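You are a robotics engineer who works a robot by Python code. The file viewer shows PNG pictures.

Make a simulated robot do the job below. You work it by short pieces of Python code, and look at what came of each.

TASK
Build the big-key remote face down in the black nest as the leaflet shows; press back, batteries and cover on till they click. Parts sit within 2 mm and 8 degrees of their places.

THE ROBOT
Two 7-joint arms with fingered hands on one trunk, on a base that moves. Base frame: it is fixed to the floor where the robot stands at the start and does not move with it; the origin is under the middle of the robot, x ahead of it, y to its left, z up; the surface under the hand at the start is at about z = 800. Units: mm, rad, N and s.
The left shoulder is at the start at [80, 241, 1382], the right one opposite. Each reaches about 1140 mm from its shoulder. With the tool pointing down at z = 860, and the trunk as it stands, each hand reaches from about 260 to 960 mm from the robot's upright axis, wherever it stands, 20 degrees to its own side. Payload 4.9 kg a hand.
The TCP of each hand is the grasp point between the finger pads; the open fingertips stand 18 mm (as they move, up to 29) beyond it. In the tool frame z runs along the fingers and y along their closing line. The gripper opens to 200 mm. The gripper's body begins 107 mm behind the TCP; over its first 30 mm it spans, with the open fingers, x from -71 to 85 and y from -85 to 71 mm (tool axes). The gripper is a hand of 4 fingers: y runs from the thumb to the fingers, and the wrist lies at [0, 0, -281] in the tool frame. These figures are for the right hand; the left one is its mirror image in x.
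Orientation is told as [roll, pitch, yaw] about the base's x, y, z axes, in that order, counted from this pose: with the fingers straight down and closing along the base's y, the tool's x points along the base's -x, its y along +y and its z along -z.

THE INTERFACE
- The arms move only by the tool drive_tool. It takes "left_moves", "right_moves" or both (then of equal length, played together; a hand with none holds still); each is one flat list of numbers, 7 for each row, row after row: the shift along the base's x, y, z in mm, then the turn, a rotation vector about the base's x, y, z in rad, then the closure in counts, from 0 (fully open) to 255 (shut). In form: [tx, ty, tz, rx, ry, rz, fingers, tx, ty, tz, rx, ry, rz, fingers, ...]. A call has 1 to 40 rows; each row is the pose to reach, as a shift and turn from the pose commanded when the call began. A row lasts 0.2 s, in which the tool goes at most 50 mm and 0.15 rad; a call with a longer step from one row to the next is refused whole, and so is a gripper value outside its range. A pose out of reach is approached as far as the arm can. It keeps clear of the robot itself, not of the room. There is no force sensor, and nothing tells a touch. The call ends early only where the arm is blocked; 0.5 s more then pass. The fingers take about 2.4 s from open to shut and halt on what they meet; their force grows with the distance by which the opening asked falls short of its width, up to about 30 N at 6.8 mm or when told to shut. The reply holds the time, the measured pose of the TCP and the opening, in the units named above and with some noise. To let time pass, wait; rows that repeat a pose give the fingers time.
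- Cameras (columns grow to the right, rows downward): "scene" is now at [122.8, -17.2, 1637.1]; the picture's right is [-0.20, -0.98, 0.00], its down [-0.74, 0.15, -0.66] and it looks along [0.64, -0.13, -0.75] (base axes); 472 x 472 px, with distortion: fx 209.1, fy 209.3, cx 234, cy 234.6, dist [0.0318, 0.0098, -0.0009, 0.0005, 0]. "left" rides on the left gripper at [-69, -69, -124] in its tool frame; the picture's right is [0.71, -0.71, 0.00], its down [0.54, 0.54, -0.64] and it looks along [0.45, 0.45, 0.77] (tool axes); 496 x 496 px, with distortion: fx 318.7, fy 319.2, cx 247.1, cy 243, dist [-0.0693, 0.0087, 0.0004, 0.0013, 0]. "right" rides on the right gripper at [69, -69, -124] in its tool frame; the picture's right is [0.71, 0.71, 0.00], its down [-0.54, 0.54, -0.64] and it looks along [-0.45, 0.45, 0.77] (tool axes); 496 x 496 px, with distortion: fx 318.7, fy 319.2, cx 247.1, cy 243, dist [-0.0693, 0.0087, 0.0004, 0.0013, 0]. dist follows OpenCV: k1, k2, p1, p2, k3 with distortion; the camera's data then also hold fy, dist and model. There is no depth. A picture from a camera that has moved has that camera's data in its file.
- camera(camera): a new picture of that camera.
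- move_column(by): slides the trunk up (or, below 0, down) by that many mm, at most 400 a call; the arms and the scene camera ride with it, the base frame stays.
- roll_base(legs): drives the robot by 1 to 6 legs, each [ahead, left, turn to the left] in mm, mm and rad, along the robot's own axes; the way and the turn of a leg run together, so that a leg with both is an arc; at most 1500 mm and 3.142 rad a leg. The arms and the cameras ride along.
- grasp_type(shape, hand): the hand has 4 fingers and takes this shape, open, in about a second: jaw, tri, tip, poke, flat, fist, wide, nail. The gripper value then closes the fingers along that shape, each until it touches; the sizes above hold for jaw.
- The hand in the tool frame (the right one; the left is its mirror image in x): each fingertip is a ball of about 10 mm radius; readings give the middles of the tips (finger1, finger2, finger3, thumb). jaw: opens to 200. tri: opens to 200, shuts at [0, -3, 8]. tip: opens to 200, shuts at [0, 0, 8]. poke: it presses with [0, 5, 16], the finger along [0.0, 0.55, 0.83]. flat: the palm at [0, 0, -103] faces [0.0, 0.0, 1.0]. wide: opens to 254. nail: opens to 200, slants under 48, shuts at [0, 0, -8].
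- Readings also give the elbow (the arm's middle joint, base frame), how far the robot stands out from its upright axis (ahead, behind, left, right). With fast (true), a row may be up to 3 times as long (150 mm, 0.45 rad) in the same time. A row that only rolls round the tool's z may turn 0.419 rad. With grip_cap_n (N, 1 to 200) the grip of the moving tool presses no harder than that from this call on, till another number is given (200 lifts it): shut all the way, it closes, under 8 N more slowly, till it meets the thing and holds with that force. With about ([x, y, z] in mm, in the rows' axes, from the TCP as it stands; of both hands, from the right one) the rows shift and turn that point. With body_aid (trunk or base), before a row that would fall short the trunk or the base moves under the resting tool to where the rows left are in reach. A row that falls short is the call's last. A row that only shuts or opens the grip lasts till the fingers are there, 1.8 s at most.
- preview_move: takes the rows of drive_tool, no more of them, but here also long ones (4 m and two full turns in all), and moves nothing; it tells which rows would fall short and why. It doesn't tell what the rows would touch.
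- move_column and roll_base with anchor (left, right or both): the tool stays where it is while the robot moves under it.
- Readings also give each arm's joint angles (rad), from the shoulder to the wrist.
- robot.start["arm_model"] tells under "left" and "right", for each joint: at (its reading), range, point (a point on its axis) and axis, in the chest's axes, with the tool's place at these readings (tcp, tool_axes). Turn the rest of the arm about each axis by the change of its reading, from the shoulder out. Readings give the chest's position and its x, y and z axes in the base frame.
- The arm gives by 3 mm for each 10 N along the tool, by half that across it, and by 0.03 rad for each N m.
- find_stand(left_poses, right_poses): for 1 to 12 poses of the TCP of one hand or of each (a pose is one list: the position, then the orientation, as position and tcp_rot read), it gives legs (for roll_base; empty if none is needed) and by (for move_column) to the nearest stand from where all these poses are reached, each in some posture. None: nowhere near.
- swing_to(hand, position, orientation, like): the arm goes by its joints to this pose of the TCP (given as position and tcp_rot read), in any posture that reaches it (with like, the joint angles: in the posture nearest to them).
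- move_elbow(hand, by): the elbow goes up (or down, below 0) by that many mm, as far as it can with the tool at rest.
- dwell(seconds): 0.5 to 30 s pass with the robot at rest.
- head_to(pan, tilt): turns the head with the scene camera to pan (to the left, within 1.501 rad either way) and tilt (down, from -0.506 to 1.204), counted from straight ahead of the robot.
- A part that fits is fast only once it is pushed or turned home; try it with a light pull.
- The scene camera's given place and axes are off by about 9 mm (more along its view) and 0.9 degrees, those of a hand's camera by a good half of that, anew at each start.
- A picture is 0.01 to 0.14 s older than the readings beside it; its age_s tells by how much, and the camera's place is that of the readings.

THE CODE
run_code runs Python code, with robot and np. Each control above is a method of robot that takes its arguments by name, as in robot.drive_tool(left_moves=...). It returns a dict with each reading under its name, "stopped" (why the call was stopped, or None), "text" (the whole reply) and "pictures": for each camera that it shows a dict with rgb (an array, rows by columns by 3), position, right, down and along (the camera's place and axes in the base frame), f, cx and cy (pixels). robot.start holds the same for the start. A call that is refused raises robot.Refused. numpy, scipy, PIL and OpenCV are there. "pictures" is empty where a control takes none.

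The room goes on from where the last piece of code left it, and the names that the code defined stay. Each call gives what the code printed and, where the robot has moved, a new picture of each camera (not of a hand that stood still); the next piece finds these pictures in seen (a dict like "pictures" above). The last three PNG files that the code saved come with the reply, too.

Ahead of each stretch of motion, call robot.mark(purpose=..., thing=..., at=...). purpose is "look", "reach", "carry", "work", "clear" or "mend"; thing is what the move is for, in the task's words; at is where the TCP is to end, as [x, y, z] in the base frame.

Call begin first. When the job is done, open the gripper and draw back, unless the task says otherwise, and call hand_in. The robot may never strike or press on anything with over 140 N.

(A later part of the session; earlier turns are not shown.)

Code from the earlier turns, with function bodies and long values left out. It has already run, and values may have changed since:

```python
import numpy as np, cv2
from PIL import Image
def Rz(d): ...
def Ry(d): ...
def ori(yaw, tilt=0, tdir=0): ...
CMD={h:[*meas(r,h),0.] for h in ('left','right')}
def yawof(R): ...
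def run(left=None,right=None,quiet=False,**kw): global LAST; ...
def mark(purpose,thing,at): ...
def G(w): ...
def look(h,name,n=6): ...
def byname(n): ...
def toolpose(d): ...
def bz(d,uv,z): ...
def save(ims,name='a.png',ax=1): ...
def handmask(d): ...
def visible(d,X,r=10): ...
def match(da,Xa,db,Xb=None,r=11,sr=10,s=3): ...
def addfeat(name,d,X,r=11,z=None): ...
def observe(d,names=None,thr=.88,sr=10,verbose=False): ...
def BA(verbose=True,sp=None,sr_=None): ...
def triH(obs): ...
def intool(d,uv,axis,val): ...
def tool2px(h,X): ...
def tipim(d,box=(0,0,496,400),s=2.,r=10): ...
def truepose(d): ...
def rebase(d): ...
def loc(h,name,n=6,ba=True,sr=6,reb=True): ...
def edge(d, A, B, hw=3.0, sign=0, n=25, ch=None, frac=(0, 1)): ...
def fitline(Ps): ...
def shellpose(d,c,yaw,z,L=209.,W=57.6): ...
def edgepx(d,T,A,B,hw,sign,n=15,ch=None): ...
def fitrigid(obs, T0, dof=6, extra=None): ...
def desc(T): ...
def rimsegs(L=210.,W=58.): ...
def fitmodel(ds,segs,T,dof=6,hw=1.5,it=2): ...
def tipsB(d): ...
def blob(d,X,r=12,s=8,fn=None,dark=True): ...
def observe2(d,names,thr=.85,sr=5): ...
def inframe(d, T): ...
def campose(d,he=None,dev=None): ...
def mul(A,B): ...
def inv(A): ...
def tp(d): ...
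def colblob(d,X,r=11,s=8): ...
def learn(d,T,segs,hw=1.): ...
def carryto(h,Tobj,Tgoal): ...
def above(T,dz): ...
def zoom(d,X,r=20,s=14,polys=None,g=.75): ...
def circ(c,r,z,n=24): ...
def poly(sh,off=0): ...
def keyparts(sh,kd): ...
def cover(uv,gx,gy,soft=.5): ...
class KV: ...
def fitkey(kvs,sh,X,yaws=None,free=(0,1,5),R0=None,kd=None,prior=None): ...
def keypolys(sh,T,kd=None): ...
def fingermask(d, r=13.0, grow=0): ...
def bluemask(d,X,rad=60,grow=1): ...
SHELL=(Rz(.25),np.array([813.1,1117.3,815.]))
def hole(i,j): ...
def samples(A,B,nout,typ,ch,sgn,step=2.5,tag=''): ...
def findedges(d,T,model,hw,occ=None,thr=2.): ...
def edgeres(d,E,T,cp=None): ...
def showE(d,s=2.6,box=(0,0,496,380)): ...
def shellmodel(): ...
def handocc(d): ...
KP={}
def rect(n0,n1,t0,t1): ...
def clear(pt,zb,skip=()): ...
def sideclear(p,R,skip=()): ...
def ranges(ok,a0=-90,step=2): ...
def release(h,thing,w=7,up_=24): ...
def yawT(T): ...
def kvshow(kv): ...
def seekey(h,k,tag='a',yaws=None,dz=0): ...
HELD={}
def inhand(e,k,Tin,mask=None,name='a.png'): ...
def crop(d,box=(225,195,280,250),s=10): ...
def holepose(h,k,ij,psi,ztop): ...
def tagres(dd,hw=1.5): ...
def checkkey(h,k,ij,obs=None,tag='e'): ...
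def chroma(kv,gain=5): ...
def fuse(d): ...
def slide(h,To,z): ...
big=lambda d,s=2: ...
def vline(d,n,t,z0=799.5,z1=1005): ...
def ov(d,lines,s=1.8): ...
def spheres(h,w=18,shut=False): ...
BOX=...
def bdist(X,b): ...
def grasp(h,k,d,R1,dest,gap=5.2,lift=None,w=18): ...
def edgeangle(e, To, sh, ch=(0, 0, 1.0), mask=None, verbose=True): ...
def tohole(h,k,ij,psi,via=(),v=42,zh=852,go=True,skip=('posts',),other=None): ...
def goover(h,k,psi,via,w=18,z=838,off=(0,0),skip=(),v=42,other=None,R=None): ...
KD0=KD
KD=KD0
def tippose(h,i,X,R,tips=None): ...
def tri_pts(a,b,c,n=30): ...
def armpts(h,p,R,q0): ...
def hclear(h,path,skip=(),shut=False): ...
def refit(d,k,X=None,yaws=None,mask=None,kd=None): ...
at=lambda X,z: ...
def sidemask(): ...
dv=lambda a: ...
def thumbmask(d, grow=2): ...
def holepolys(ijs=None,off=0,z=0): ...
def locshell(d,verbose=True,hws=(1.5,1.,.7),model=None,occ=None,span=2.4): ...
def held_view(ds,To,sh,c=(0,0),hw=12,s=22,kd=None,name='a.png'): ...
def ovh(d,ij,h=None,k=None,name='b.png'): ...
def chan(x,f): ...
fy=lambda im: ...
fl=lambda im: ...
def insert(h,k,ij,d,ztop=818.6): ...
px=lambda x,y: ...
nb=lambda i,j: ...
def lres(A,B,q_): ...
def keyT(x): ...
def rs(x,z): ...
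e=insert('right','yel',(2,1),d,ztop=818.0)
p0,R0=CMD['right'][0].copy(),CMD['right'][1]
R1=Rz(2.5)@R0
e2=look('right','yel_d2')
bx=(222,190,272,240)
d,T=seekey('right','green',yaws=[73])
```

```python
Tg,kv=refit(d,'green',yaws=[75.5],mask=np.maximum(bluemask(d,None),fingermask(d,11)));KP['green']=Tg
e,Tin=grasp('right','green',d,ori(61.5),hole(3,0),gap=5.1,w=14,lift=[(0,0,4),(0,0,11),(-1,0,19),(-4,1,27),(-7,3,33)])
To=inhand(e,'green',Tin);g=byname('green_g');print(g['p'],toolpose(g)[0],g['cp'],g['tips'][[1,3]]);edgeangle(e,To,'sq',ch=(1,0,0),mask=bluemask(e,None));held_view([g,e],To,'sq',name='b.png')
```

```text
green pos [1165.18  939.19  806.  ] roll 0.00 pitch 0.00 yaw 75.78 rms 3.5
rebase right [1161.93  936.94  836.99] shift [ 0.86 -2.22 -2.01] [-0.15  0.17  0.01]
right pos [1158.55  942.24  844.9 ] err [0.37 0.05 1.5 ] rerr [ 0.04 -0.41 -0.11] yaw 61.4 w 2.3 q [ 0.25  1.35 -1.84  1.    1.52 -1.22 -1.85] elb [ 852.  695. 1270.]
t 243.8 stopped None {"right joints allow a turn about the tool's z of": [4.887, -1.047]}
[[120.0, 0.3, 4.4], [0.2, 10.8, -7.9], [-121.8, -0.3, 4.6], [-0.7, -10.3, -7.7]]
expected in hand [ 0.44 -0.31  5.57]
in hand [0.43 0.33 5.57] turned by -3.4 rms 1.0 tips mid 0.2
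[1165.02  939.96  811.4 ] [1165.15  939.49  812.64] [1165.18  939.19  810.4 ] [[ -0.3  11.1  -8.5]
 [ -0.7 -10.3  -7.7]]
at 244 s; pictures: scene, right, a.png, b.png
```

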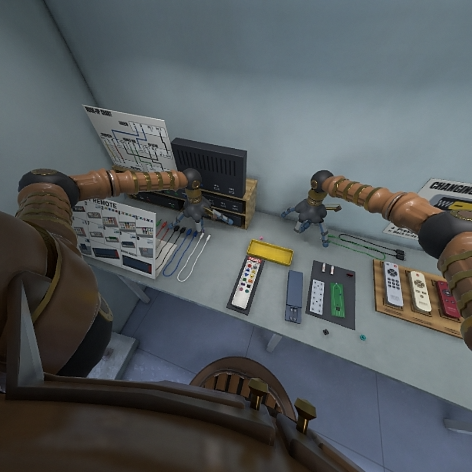

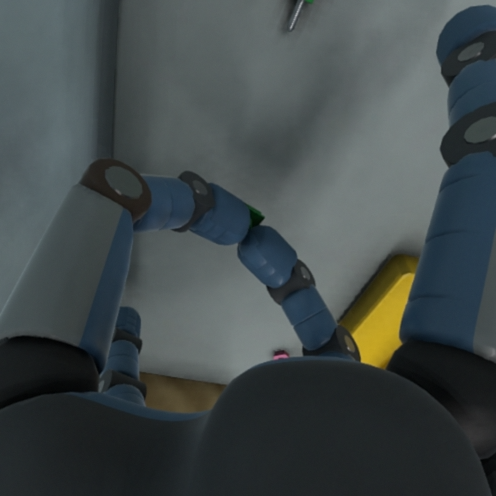

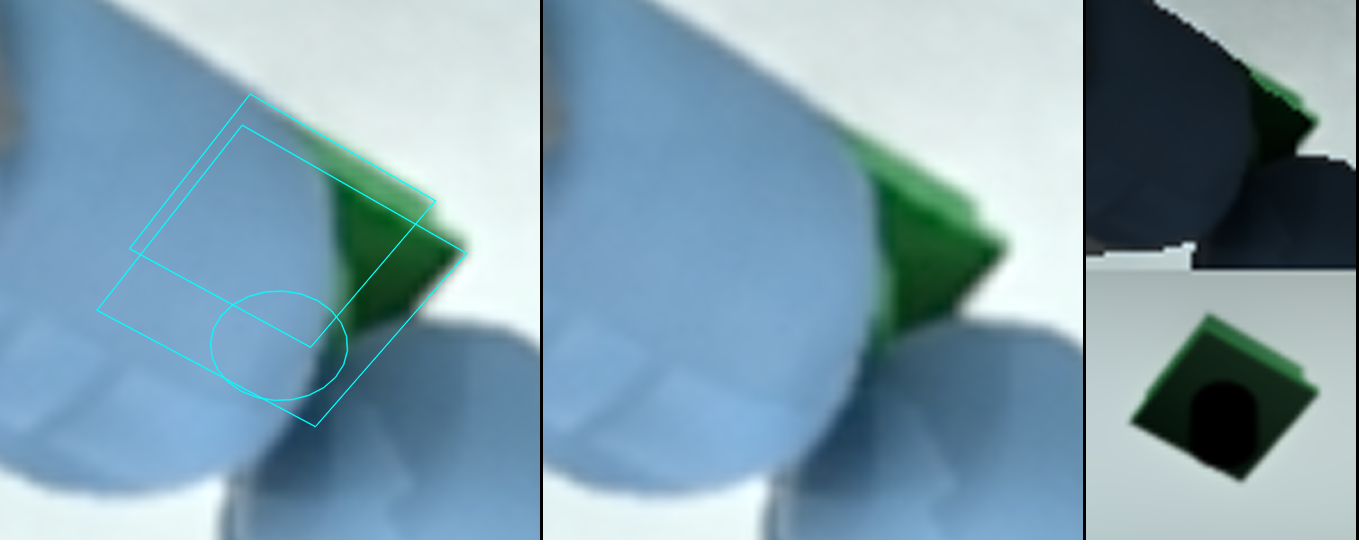

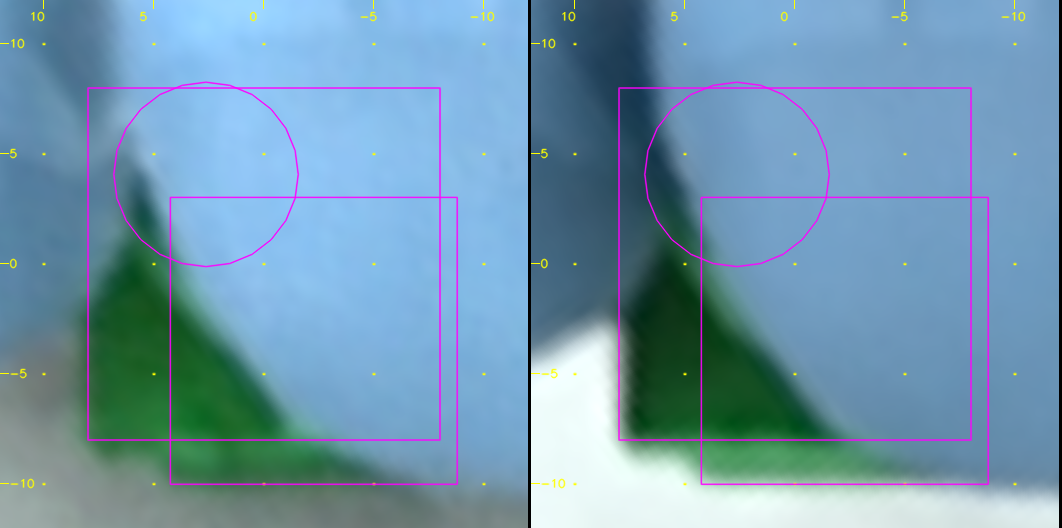

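```python
rebase(e)
d=tohole('right','green',(3,0),79,via=[((1110,965,860),ori(63))],v=45);ovh(d,(3,0),'right','green');print(d['tips'][[1,3]]);held_view([e,d],HELD['right'],'sq',name='c.png')
```

```text
rebase right [1158.22  943.45  844.54] shift [0.03 1.26 1.14] [ 0.07 -0.36 -0.09]
goal [ 824.92 1130.2   831.07] yaw 79.3 side (48.01211518410171, 'back')
12 {'wall': (32.3, 0), 'tray': (22.6, 5), 'shelf': (48.3, 4)}
right pos [ 824.17 1129.83  831.4 ] err [-0.75 -0.37  0.33] rerr [-0.16  0.03 -0.37] yaw 78.9 w 2.3 q [ 0.13  1.34 -1.97  1.78  1.23 -1.24 -1.19] elb [ 849.  740. 1260.]
t 246.6 stopped None {"right joints allow a turn about the tool's z of": [4.887, -1.745]}
green_c edges 194 good 173 med px 0.09 corr [ 0.8   1.04 -0.58 -0.1   0.16 -0.01]
key pos [ 824.22 1130.43  824.82] roll 0.30 pitch 0.24 yaw 89.92 off [-0.33  0.58  9.82]
[[  0.2  10.8  -7.9]
 [ -0.7 -10.3  -7.7]]
at 247 s; pictures: scene, right, a.png, b.png, c.png
```

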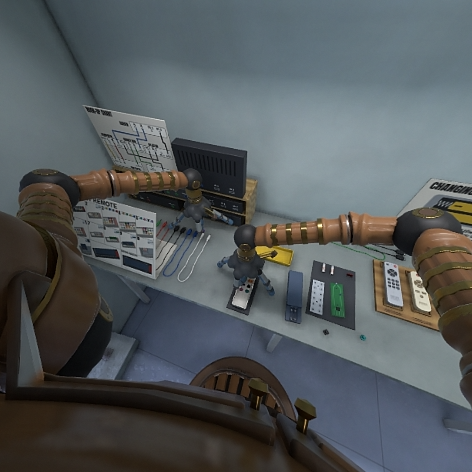

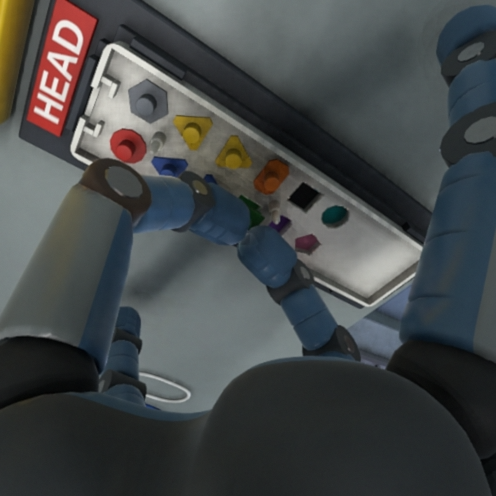

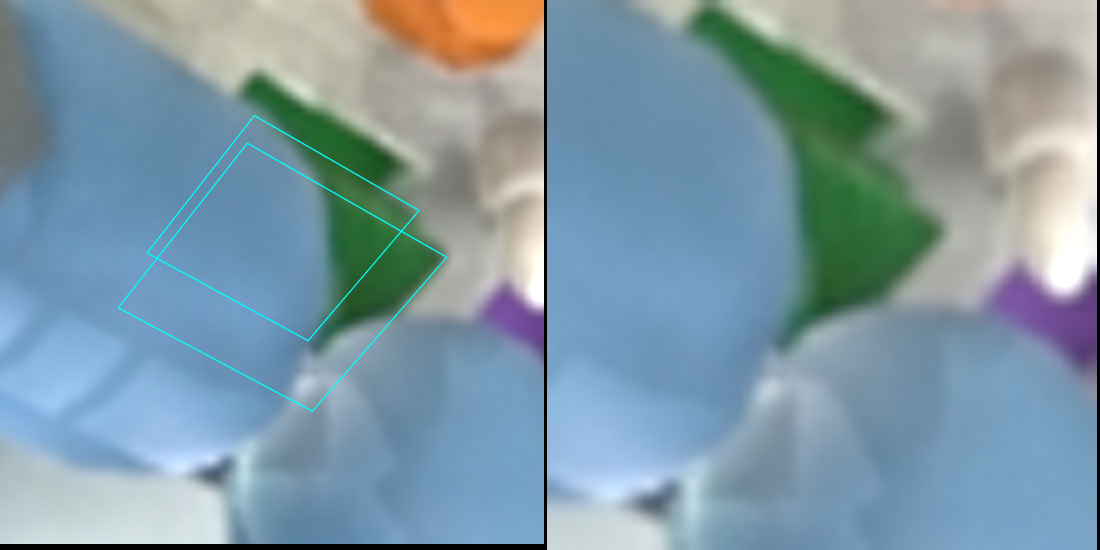

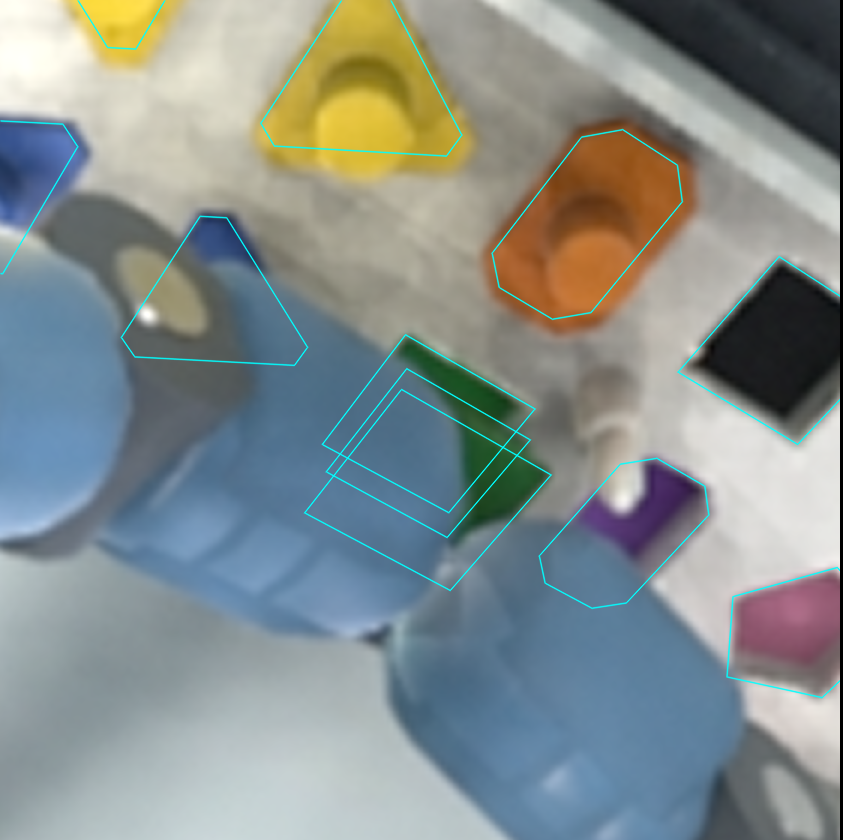

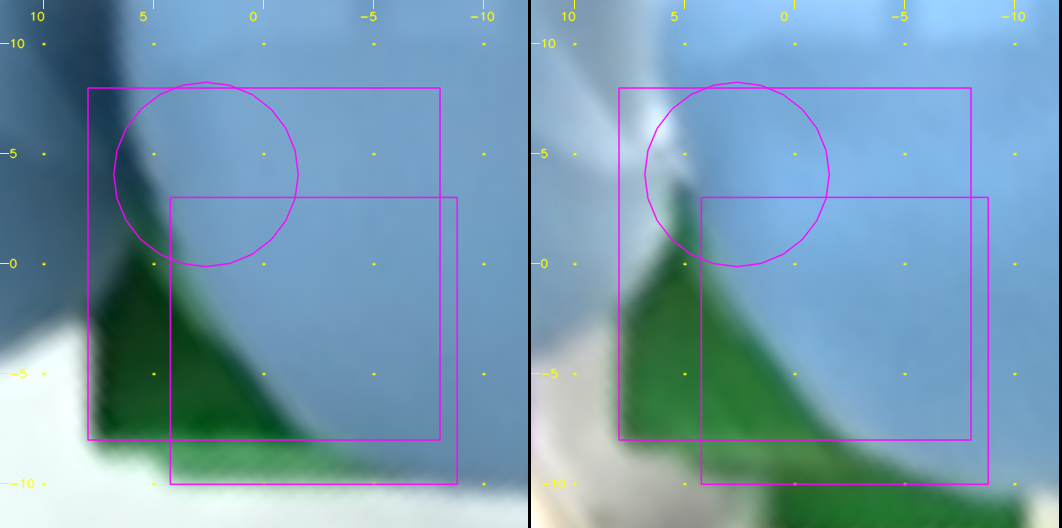

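```python
e=insert('right','green',(3,0),d,ztop=817.7)
```

```text
rebase right [ 824.63 1130.8   830.39] shift [-0.29  0.6  -0.68] [-0.24  0.3  -0.33]
right pos [ 825.43 1128.79  824.4 ] err [ 0.5  -1.41  1.27] rerr [ 0.4  -0.08  0.21] yaw 79.5 w 1.2 q [ 0.14  1.33 -1.98  1.78  1.22 -1.23 -1.2 ] elb [ 848.  738. 1255.]
t 248.0 stopped None {"right joints allow a turn about the tool's z of": [4.887, -1.745]}
green_d edges 175 good 168 med px 0.06 corr [-0.31  1.08  0.58 -0.07  0.09 -0.02]
key pos [ 824.54 1129.67  818.57] roll -0.03 pitch -0.39 yaw 90.46 off [-0.   -0.18  3.57] [[120.0, 0.3, 4.4], [0.2, 10.8, -7.9], [-121.8, -0.3, 4.6], [-0.7, -10.3, -7.7]]
at 248 s; pictures: scene, right, a.png, b.png
```

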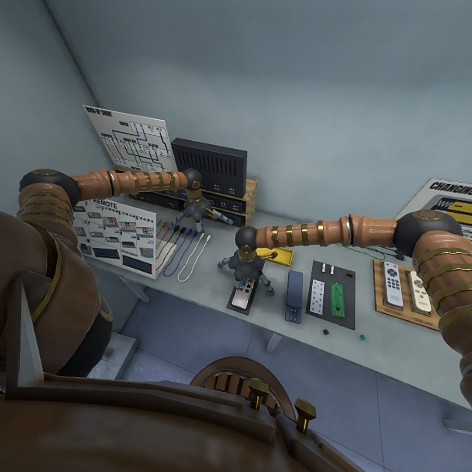

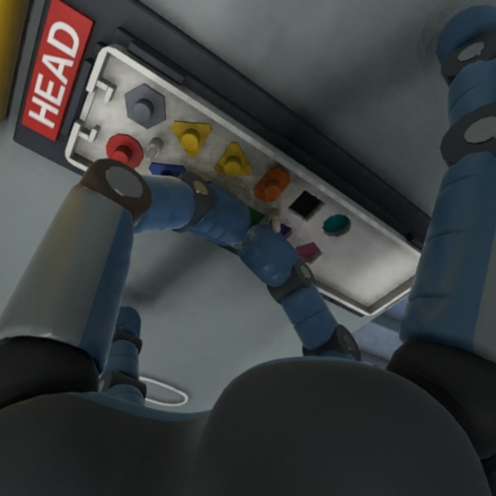

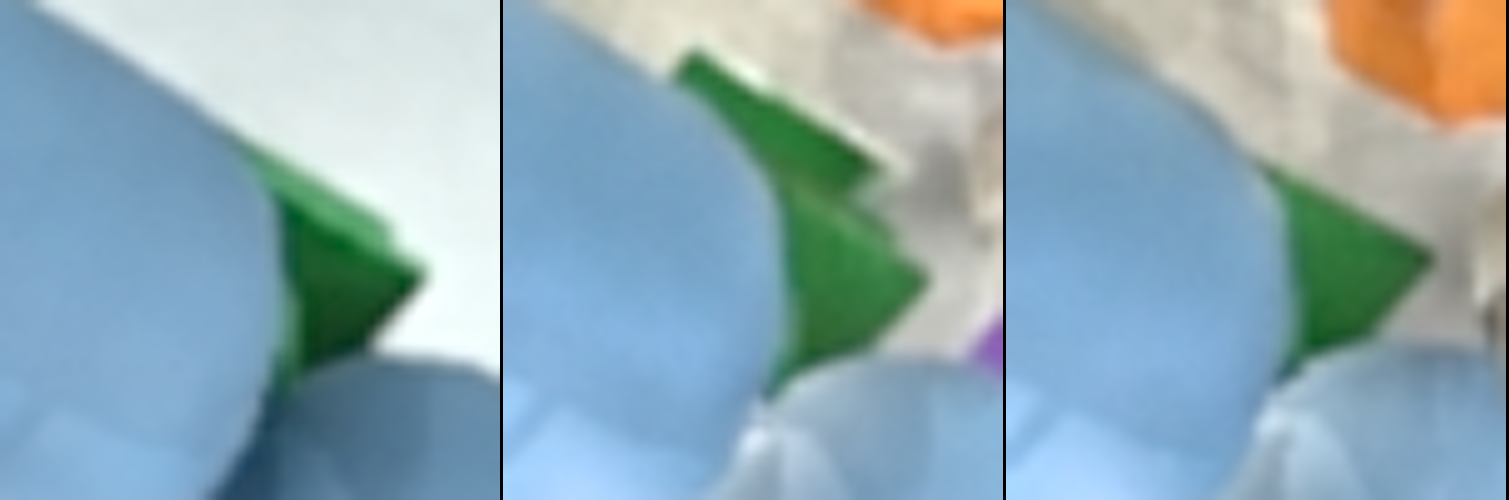

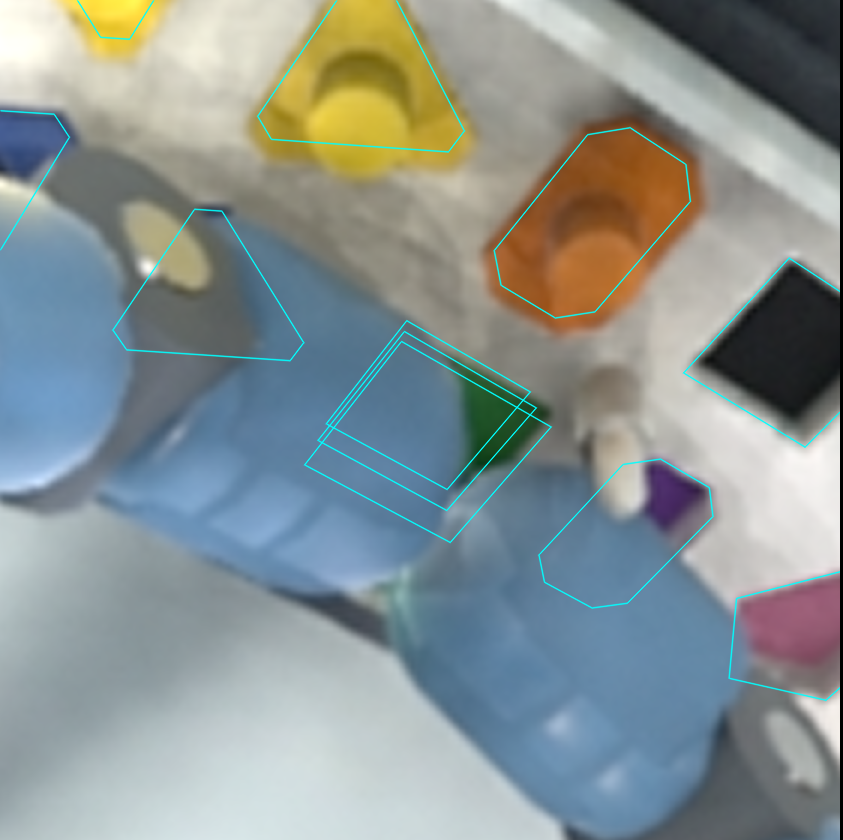

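```python
release('right','green key',up_=27);d=checkkey('right','green',(3,0));rebase(d)
```

```text
green_e edges 202 good 193 med px 0.06 corr [-0.39  1.48  0.29 -0.05  0.04 -0.03]
rebase right [ 824.11 1129.92  851.33] shift [-0.82 -0.28  1.2 ] [ 0.42 -0.14  0.14]
at 250 s; pictures: scene, right, a.png
```

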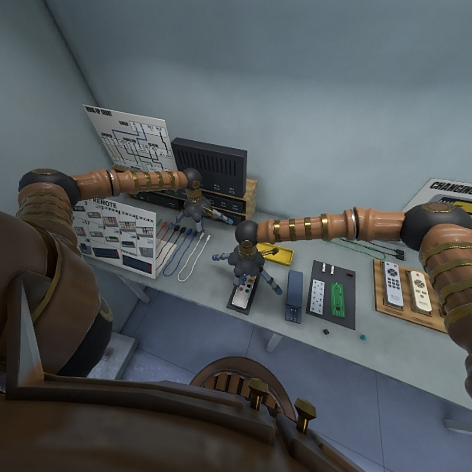

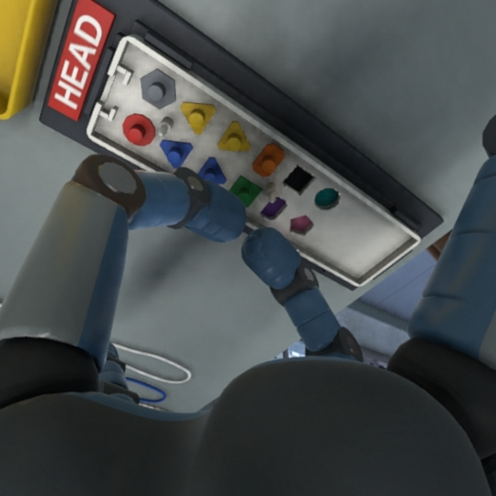

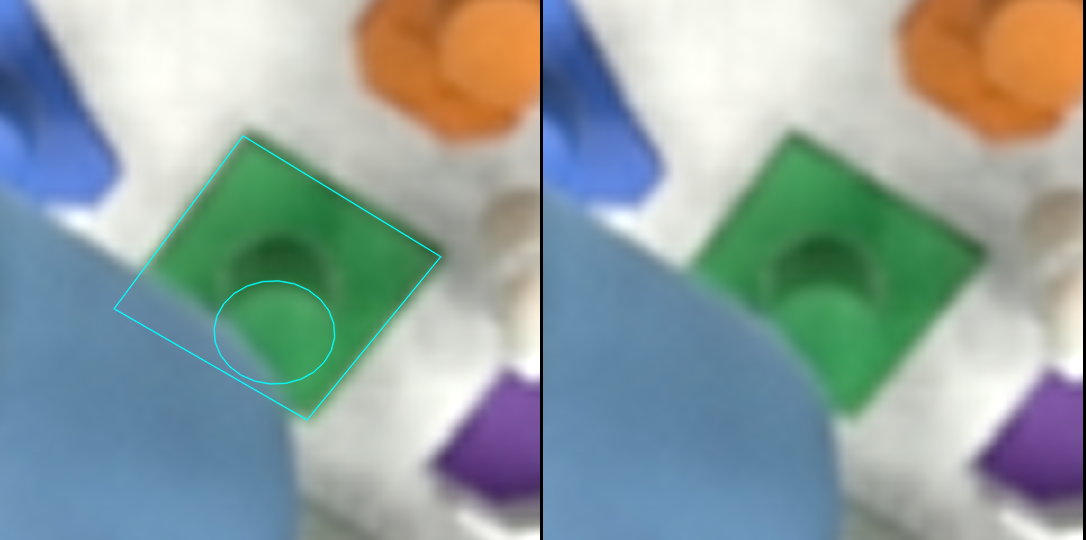

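```python
goover('right','black',120,[((812,1085,864),ori(83)),((742,825,856),ori(117))],w=16,z=839,v=45)
dblk,T=seekey('right','black',yaws=[42]);print(sideclear(T[1]+[0,0,5],ori(120),('k_black',)))
Image.open('a.png').save('c.png')
d=look('left','purple_a2');fuse(d);KDO=dict(KD,of=1.2)
Tp,kv=refit(d,'purple',yaws=[22],mask=thumbmask(d),kd=KDO);KP['purple']=Tp
mark('reach','purple key',Tp[1]+[0,0,5])
e,Tin=grasp('left','purple',d,ori(295),hole(4,0),gap=5.1,w=7,lift=[(0,0,4),(0,0,11),(-2,-1,20),(-6,-4,30),(-11,-9,38)])
KD=KDO;To=inhand(e,'purple',Tin);KD=KD0;g=byname('purple_g');print(g['p'],toolpose(g)[0],g['cp'],g['tips'][[1,3]]);held_view([g,e],To,'obl',kd=KDO,name='b.png')
```

```text
10 {'posts': (24.2, 0)}
right pos [732.97 786.48 840.4 ] err [-1.23 -1.27  1.4 ] rerr [-0.23  0.06  0.11] yaw 120.1 w 17.1 q [ 0.81  1.63 -2.4   2.37  0.95 -0.99 -1.94] elb [ 748.  456. 1370.]
t 252.7 stopped None {"right joints allow a turn about the tool's z of": [5.934, -1.222]}
black pos [734.48 788.38 806.  ] roll 0.00 pitch 0.00 yaw 40.70 rms 5.0 tool [734.22 786.38 838.49]
(27.307142699954202, 'k_teal')
purple pos [1010.79 1416.3   806.  ] roll 0.00 pitch 0.00 yaw 21.78 rms 11.2
rebase left [1007.36 1418.24  840.01] shift [-1.14  0.24  0.01] [0.02 0.43 0.08]
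left pos [1000.67 1406.06  850.2 ] err [ 0.88 -1.24  1.8 ] rerr [ 0.15 -0.06  0.11] yaw -64.9 w 0.8 q [ 1.05  1.4  -1.95  1.63  1.36 -1.21  1.08] elb [ 664. 1603. 1287.]
t 256.6 stopped None {"left joints allow a turn about the tool's z of": [4.014, -2.618]}
[[-121.0, 0.4, 3.7], [0.0, 10.2, -7.8], [124.1, -0.2, 3.0], [0.2, -10.3, -7.7]]
expected in hand [ 1.47 -0.14  4.76]
in hand [ 1.11 -1.09  4.75] turned by -1.1 rms 1.4 tips mid -0.1
[1011.66 1414.59  812.4 ] [1011.44 1415.43  811.51] [1010.79 1416.3   810.4 ] [[  0.   10.2  -7.8]
 [  0.2 -10.3  -7.7]]
at 257 s; pictures: scene, right, left, c.png, a.png, b.png
```

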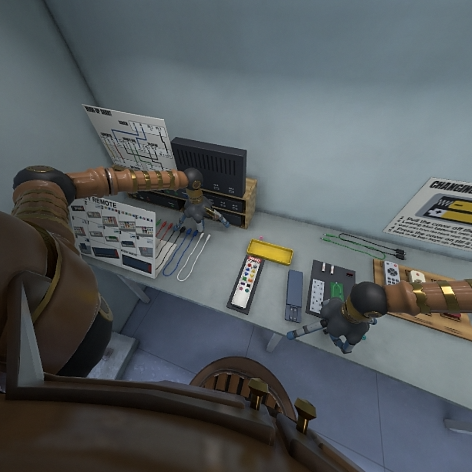

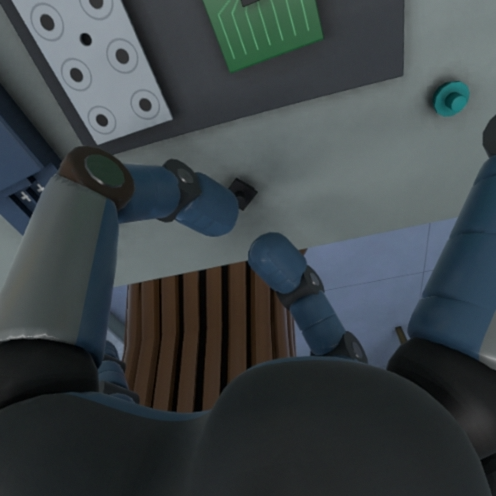

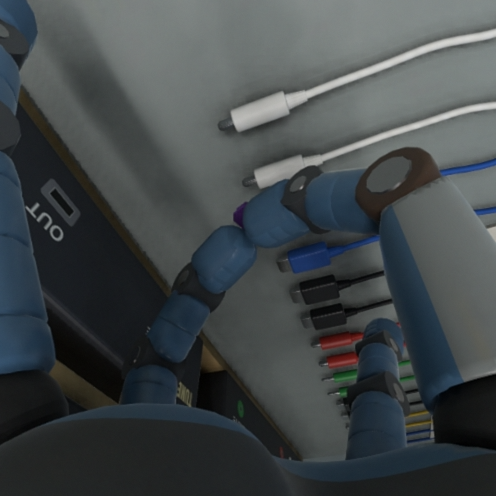

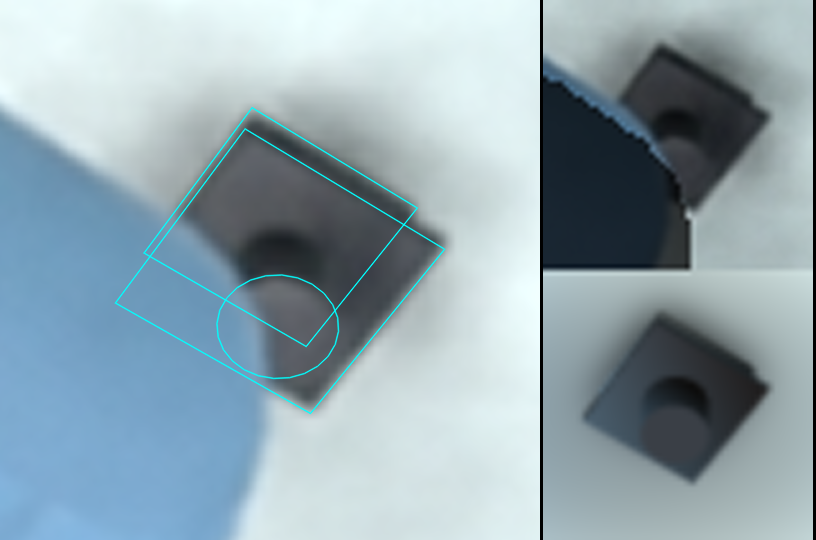

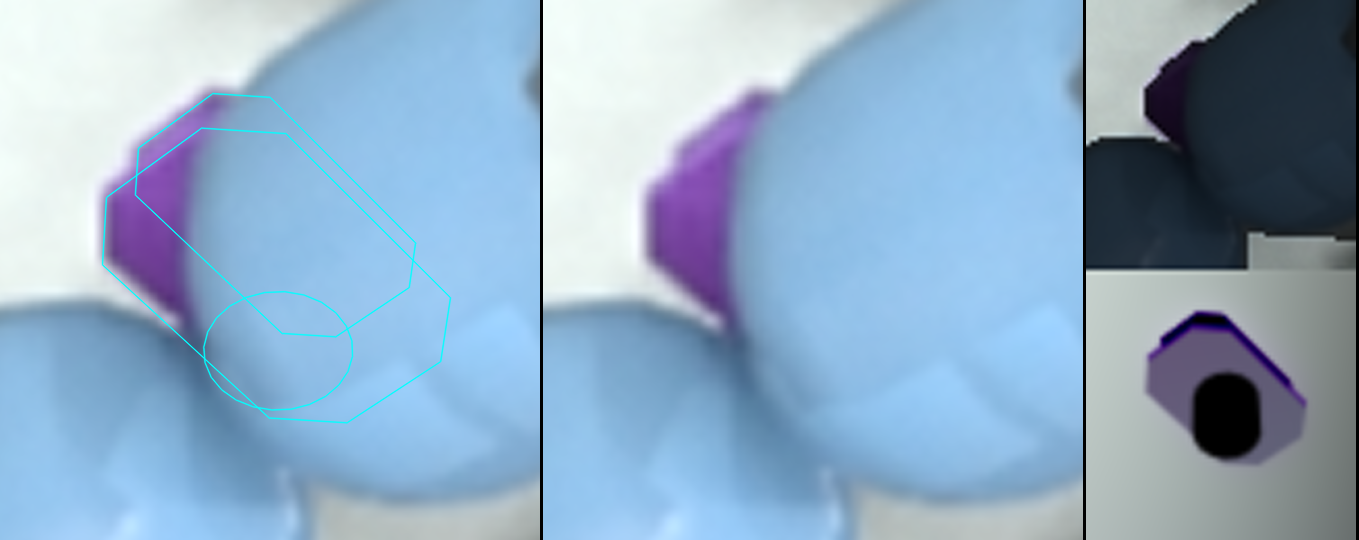

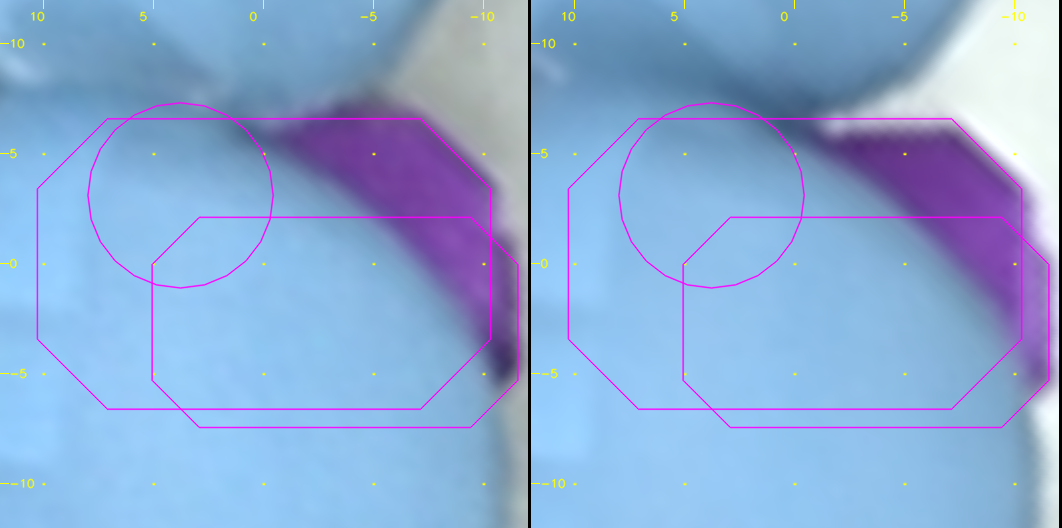

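```python
HELD['left']=slide('left',To,6.0);print(HELD['left'][1]);rebase(e);KD=KDO
d=tohole('left','purple',(4,0),274,via=[((965,1365,864),ori(291))],v=45);ovh(d,(4,0),'left','purple');print(d['tips'][[1,3]]);held_view([e,d],HELD['left'],'obl',name='c.png');KD=KD0
```

```text
[ 1.76 -0.46  6.  ]
rebase left [1001.29 1407.05  848.47] shift [ 1.49 -0.25  0.07] [ 0.16 -0.1   0.08]
goal [ 802.15 1128.02  831.5 ] yaw -85.3 side (42.22818524326425, 'back')
11 {'shelf': (30.2, 0), 'tv': (34.4, 0), 'leafbase': (51.9, 1), 'plugs': (33.3, 0), 'tray': (34.6, 4)}
left pos [ 803.09 1127.45  833.  ] err [ 0.94 -0.57  1.5 ] rerr [-0.38 -0.   -0.14] yaw -85.5 w 0.7 q [ 0.8   1.28 -2.09  2.16  1.03 -1.33  1.58] elb [ 734. 1521. 1236.]
t 259.7 stopped None {"left joints allow a turn about the tool's z of": [4.887, -2.094]}
purple_c edges 157 good 148 med px 0.12 corr [ 0.49  1.37 -0.37 -0.08  0.14  0.1 ]
key pos [ 802.37 1131.    824.38] roll -0.46 pitch 0.14 yaw 0.18 off [0.82 1.25 9.38]
[[  0.   10.2  -7.8]
 [  0.2 -10.3  -7.7]]
at 260 s; pictures: scene, left, a.png, b.png, c.png
```

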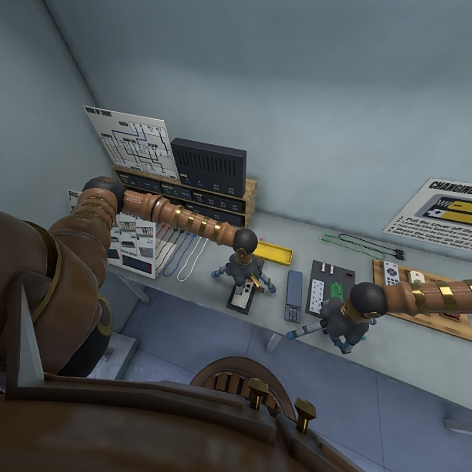

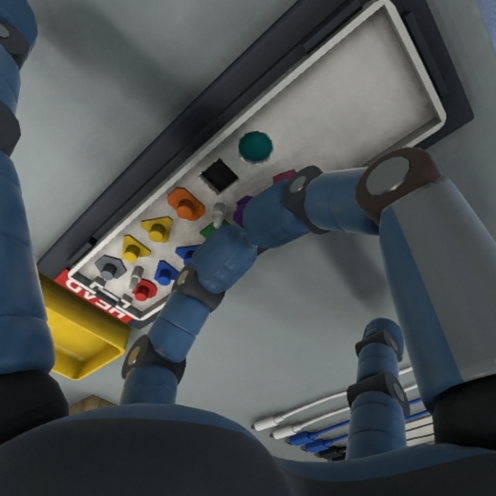

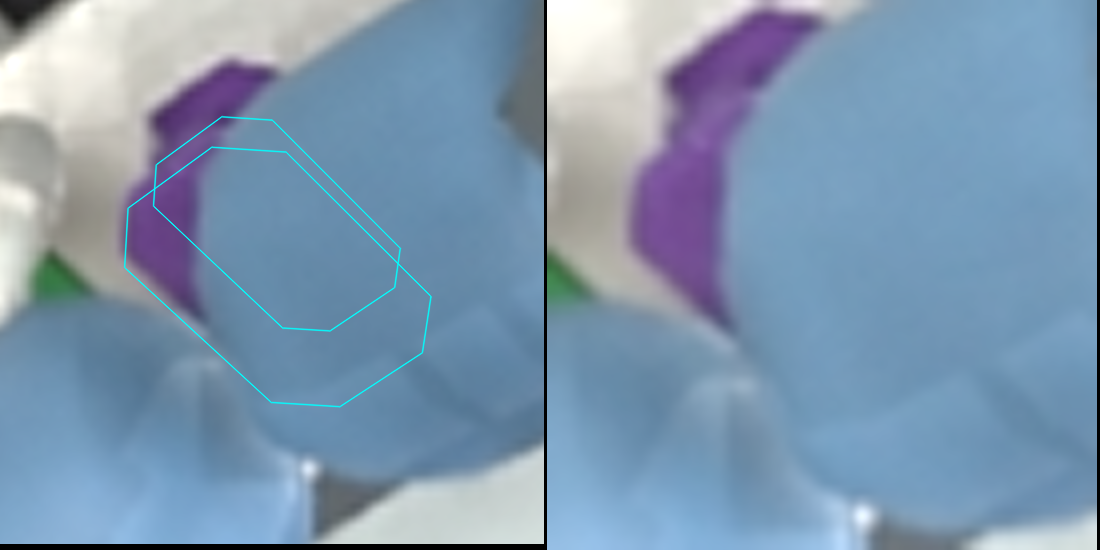

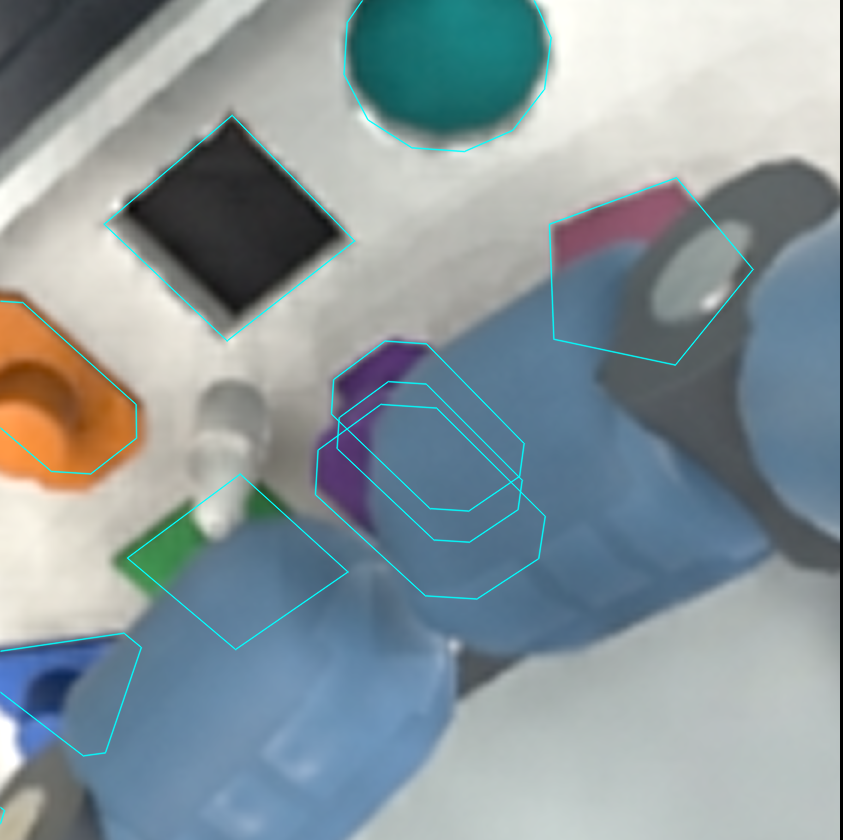

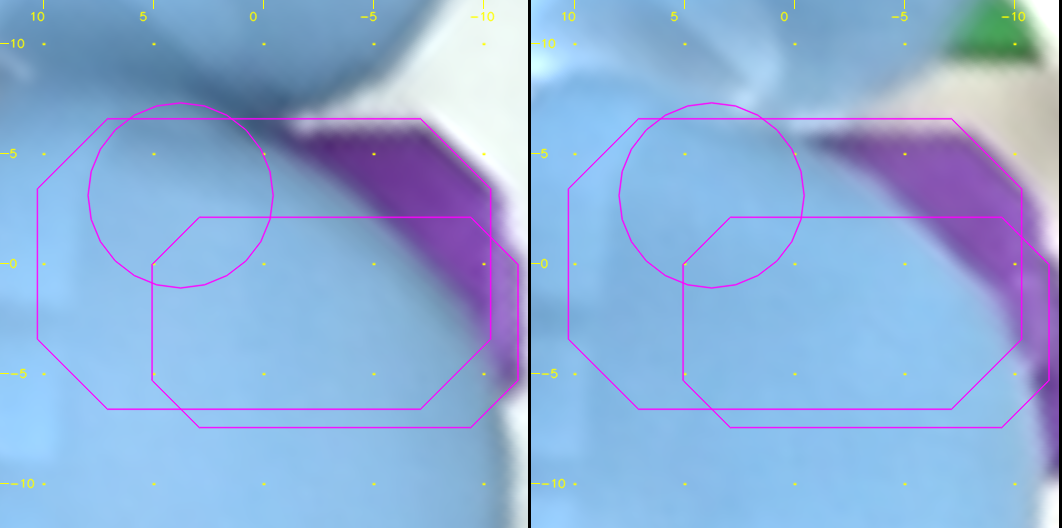

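```python
def lean(h,deg,tdir,yaw=0,piv=4.5):
    # make believe that the key is tilted the other way, about a point piv below its flange
    Rh=CMD[h][1];Q=Rz(tdir)@Ry(-deg)@Rz(-tdir)@Rz(yaw);Qh=Rh.T@Q.T@Rh;Ro,po=HELD[h];c=po-Ro[:,2]*piv
    HELD[h]=(Qh@Ro,c+Qh@(po-c))
Hh=HELD['left'];HELD['left']=(Hh[0],Hh[1]+Hh[0]@[-.2,-.2,0]);Hreal=HELD['left']
lean('left',3,274.5,1.5);p_,R_=holepose('left','purple',(4,0),274,818);print(p_,R_[:,2],yawof(R_),R_.T@(SHELL[1]+[0,0,17]-p_))
e=insert('left','purple',(4,0),d,ztop=818.2)
```

```text
[ 802.34 1128.79  824.06] [ 0.   -0.05 -1.  ] -83.82838752900084 [-12.96   9.45  -7.31]
rebase left [ 802.98 1129.31  830.39] shift [ 0.83  1.3  -1.11] [-0.46  0.14 -0.07]
left pos [ 802.23 1127.38  826.8 ] err [-0.12 -1.41  2.66] rerr [0.39 0.04 0.25] yaw -83.6 w 0.6 q [ 0.84  1.26 -2.09  2.17  1.01 -1.3   1.58] elb [ 721. 1531. 1221.]
t 261.4 stopped None {"left joints allow a turn about the tool's z of": [5.061, -2.094]}
purple_d edges 142 good 133 med px 0.11 corr [ 0.55  1.26 -0.58 -0.08  0.08  0.14]
key pos [ 801.59 1130.15  818.92] roll 0.28 pitch 0.13 yaw 0.54 off [0.04 0.4  3.92] [[-121.0, 0.4, 3.7], [0.0, 10.2, -7.8], [124.1, -0.2, 3.0], [0.2, -10.3, -7.7]]
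at 261 s; pictures: scene, left, a.png, b.png
```

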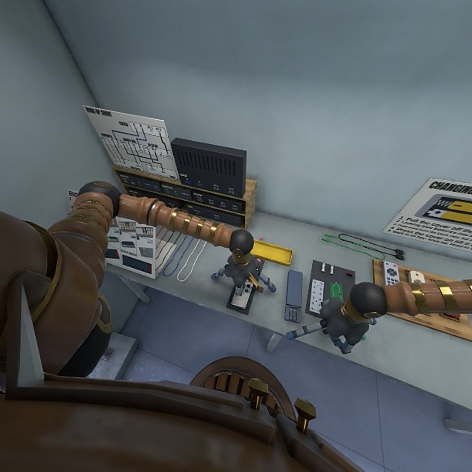

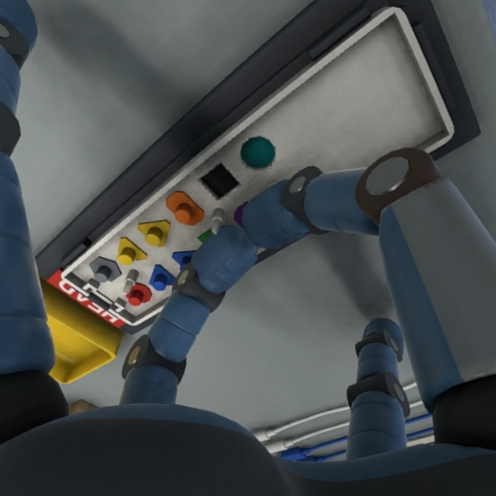

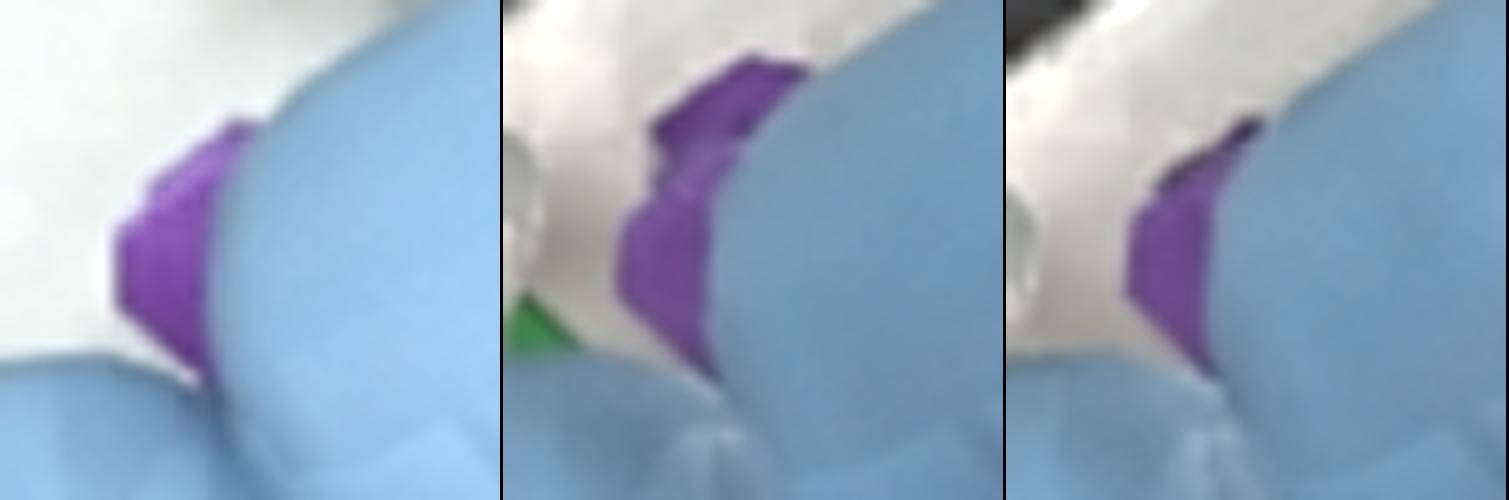

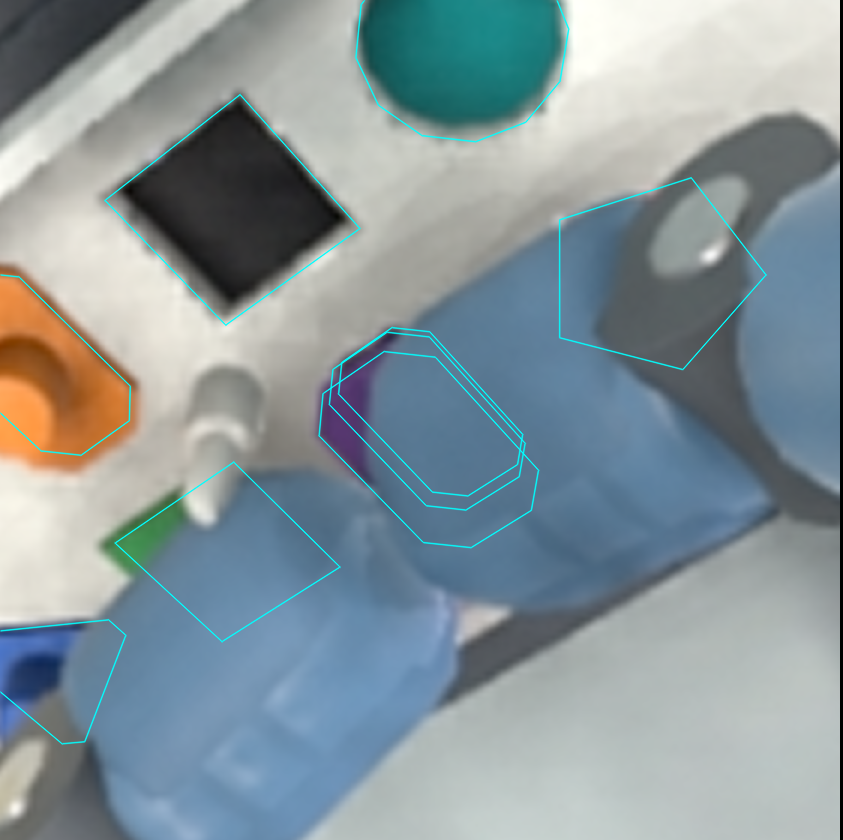

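```python
release('left','purple key',up_=27);KD=KDO;d=checkkey('left','purple',(4,0));KD=KD0;rebase(d)
```

```text
purple_e edges 136 good 127 med px 0.08 corr [ 1.14  1.12 -1.02 -0.02  0.08  0.09]
rebase left [ 802.69 1129.13  851.83] shift [0.34 0.34 0.69] [0.2  0.07 0.3 ]
at 264 s; pictures: scene, left, a.png
```

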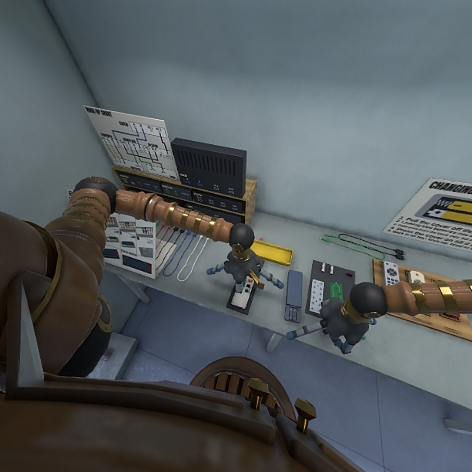

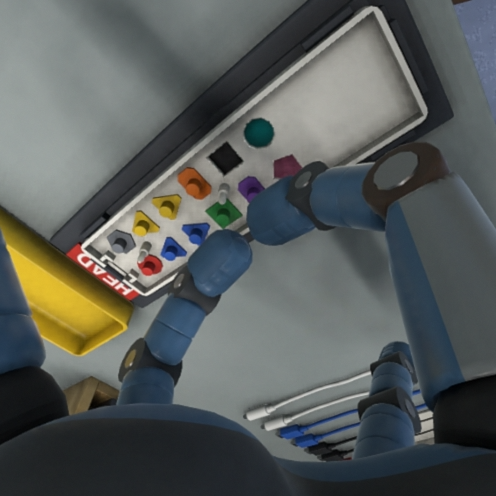

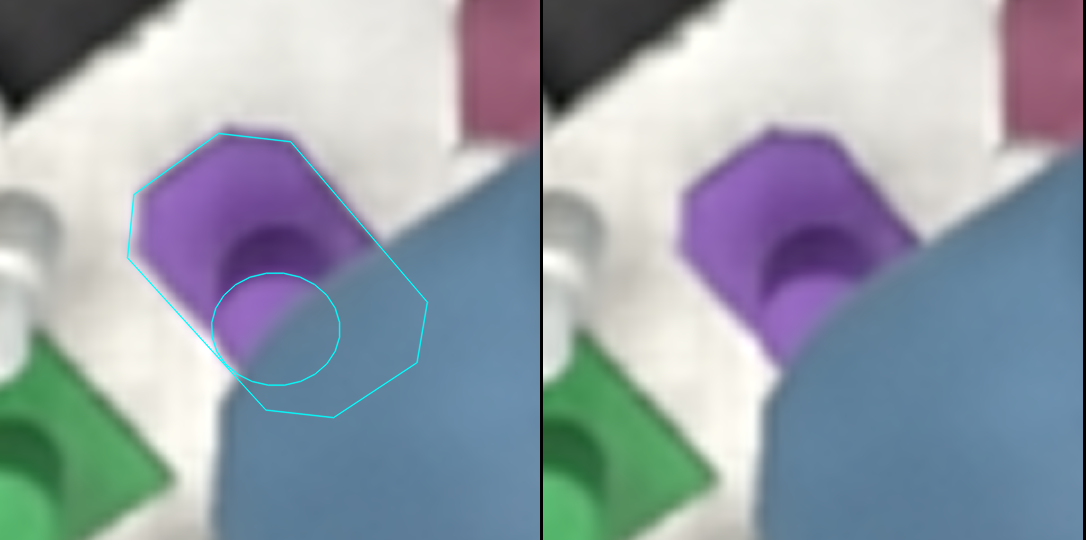

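```python
BOX['tray']=((953,958,790),(1035,1162,822));X=KP['pink'][1]
for psi in (330,333,336): print(psi,hclear('left',[(X+[0,0,4.5],ori(psi),G(9))]),sideclear(X+[0,0,5],ori(psi),('k_pink',)))
goover('left','pink',333,[((845,1128,866),ori(281)),((960,1120,868),ori(318)),((1045,1120,860),ori(333))],w=11,z=839,v=45)
d,T=seekey('left','pink',yaws=[50])
```

```text
330 {'shelf': (12.3, 0), 'wall': (52.0, 0), 'tray': (-1.1, 0)} (14.620849609375, 'trayL')
333 {'shelf': (10.6, 0), 'wall': (48.4, 0), 'tray': (0.6, 0)} (9.4677734375, 'trayL')
336 {'shelf': (9.1, 0), 'tv': (59.5, 0), 'wall': (45.1, 0), 'tray': (2.4, 0)} (4.17529296875, 'trayL')
11 {'posts': (26.0, 0), 'tray': (22.7, 10), 'shelf': (9.8, 10), 'tv': (44.8, 9), 'wall': (48.4, 10)}
left pos [1064.91 1121.12  840.1 ] err [-0.62 -0.5   1.1 ] rerr [ 0.39  0.12 -0.25] yaw -27.3 w 10.5 q [ 0.55  1.21 -1.72  1.43  1.22 -1.39  2.04] elb [ 791. 1424. 1212.]
t 266.4 stopped None {"left joints allow a turn about the tool's z of": [5.061, -1.047]}
pink pos [1067.53 1121.15  806.  ] roll 0.00 pitch 0.00 yaw 55.05 rms 4.8 tool [1064.67 1120.7   838.17]
at 266 s; pictures: scene, left, a.png
```

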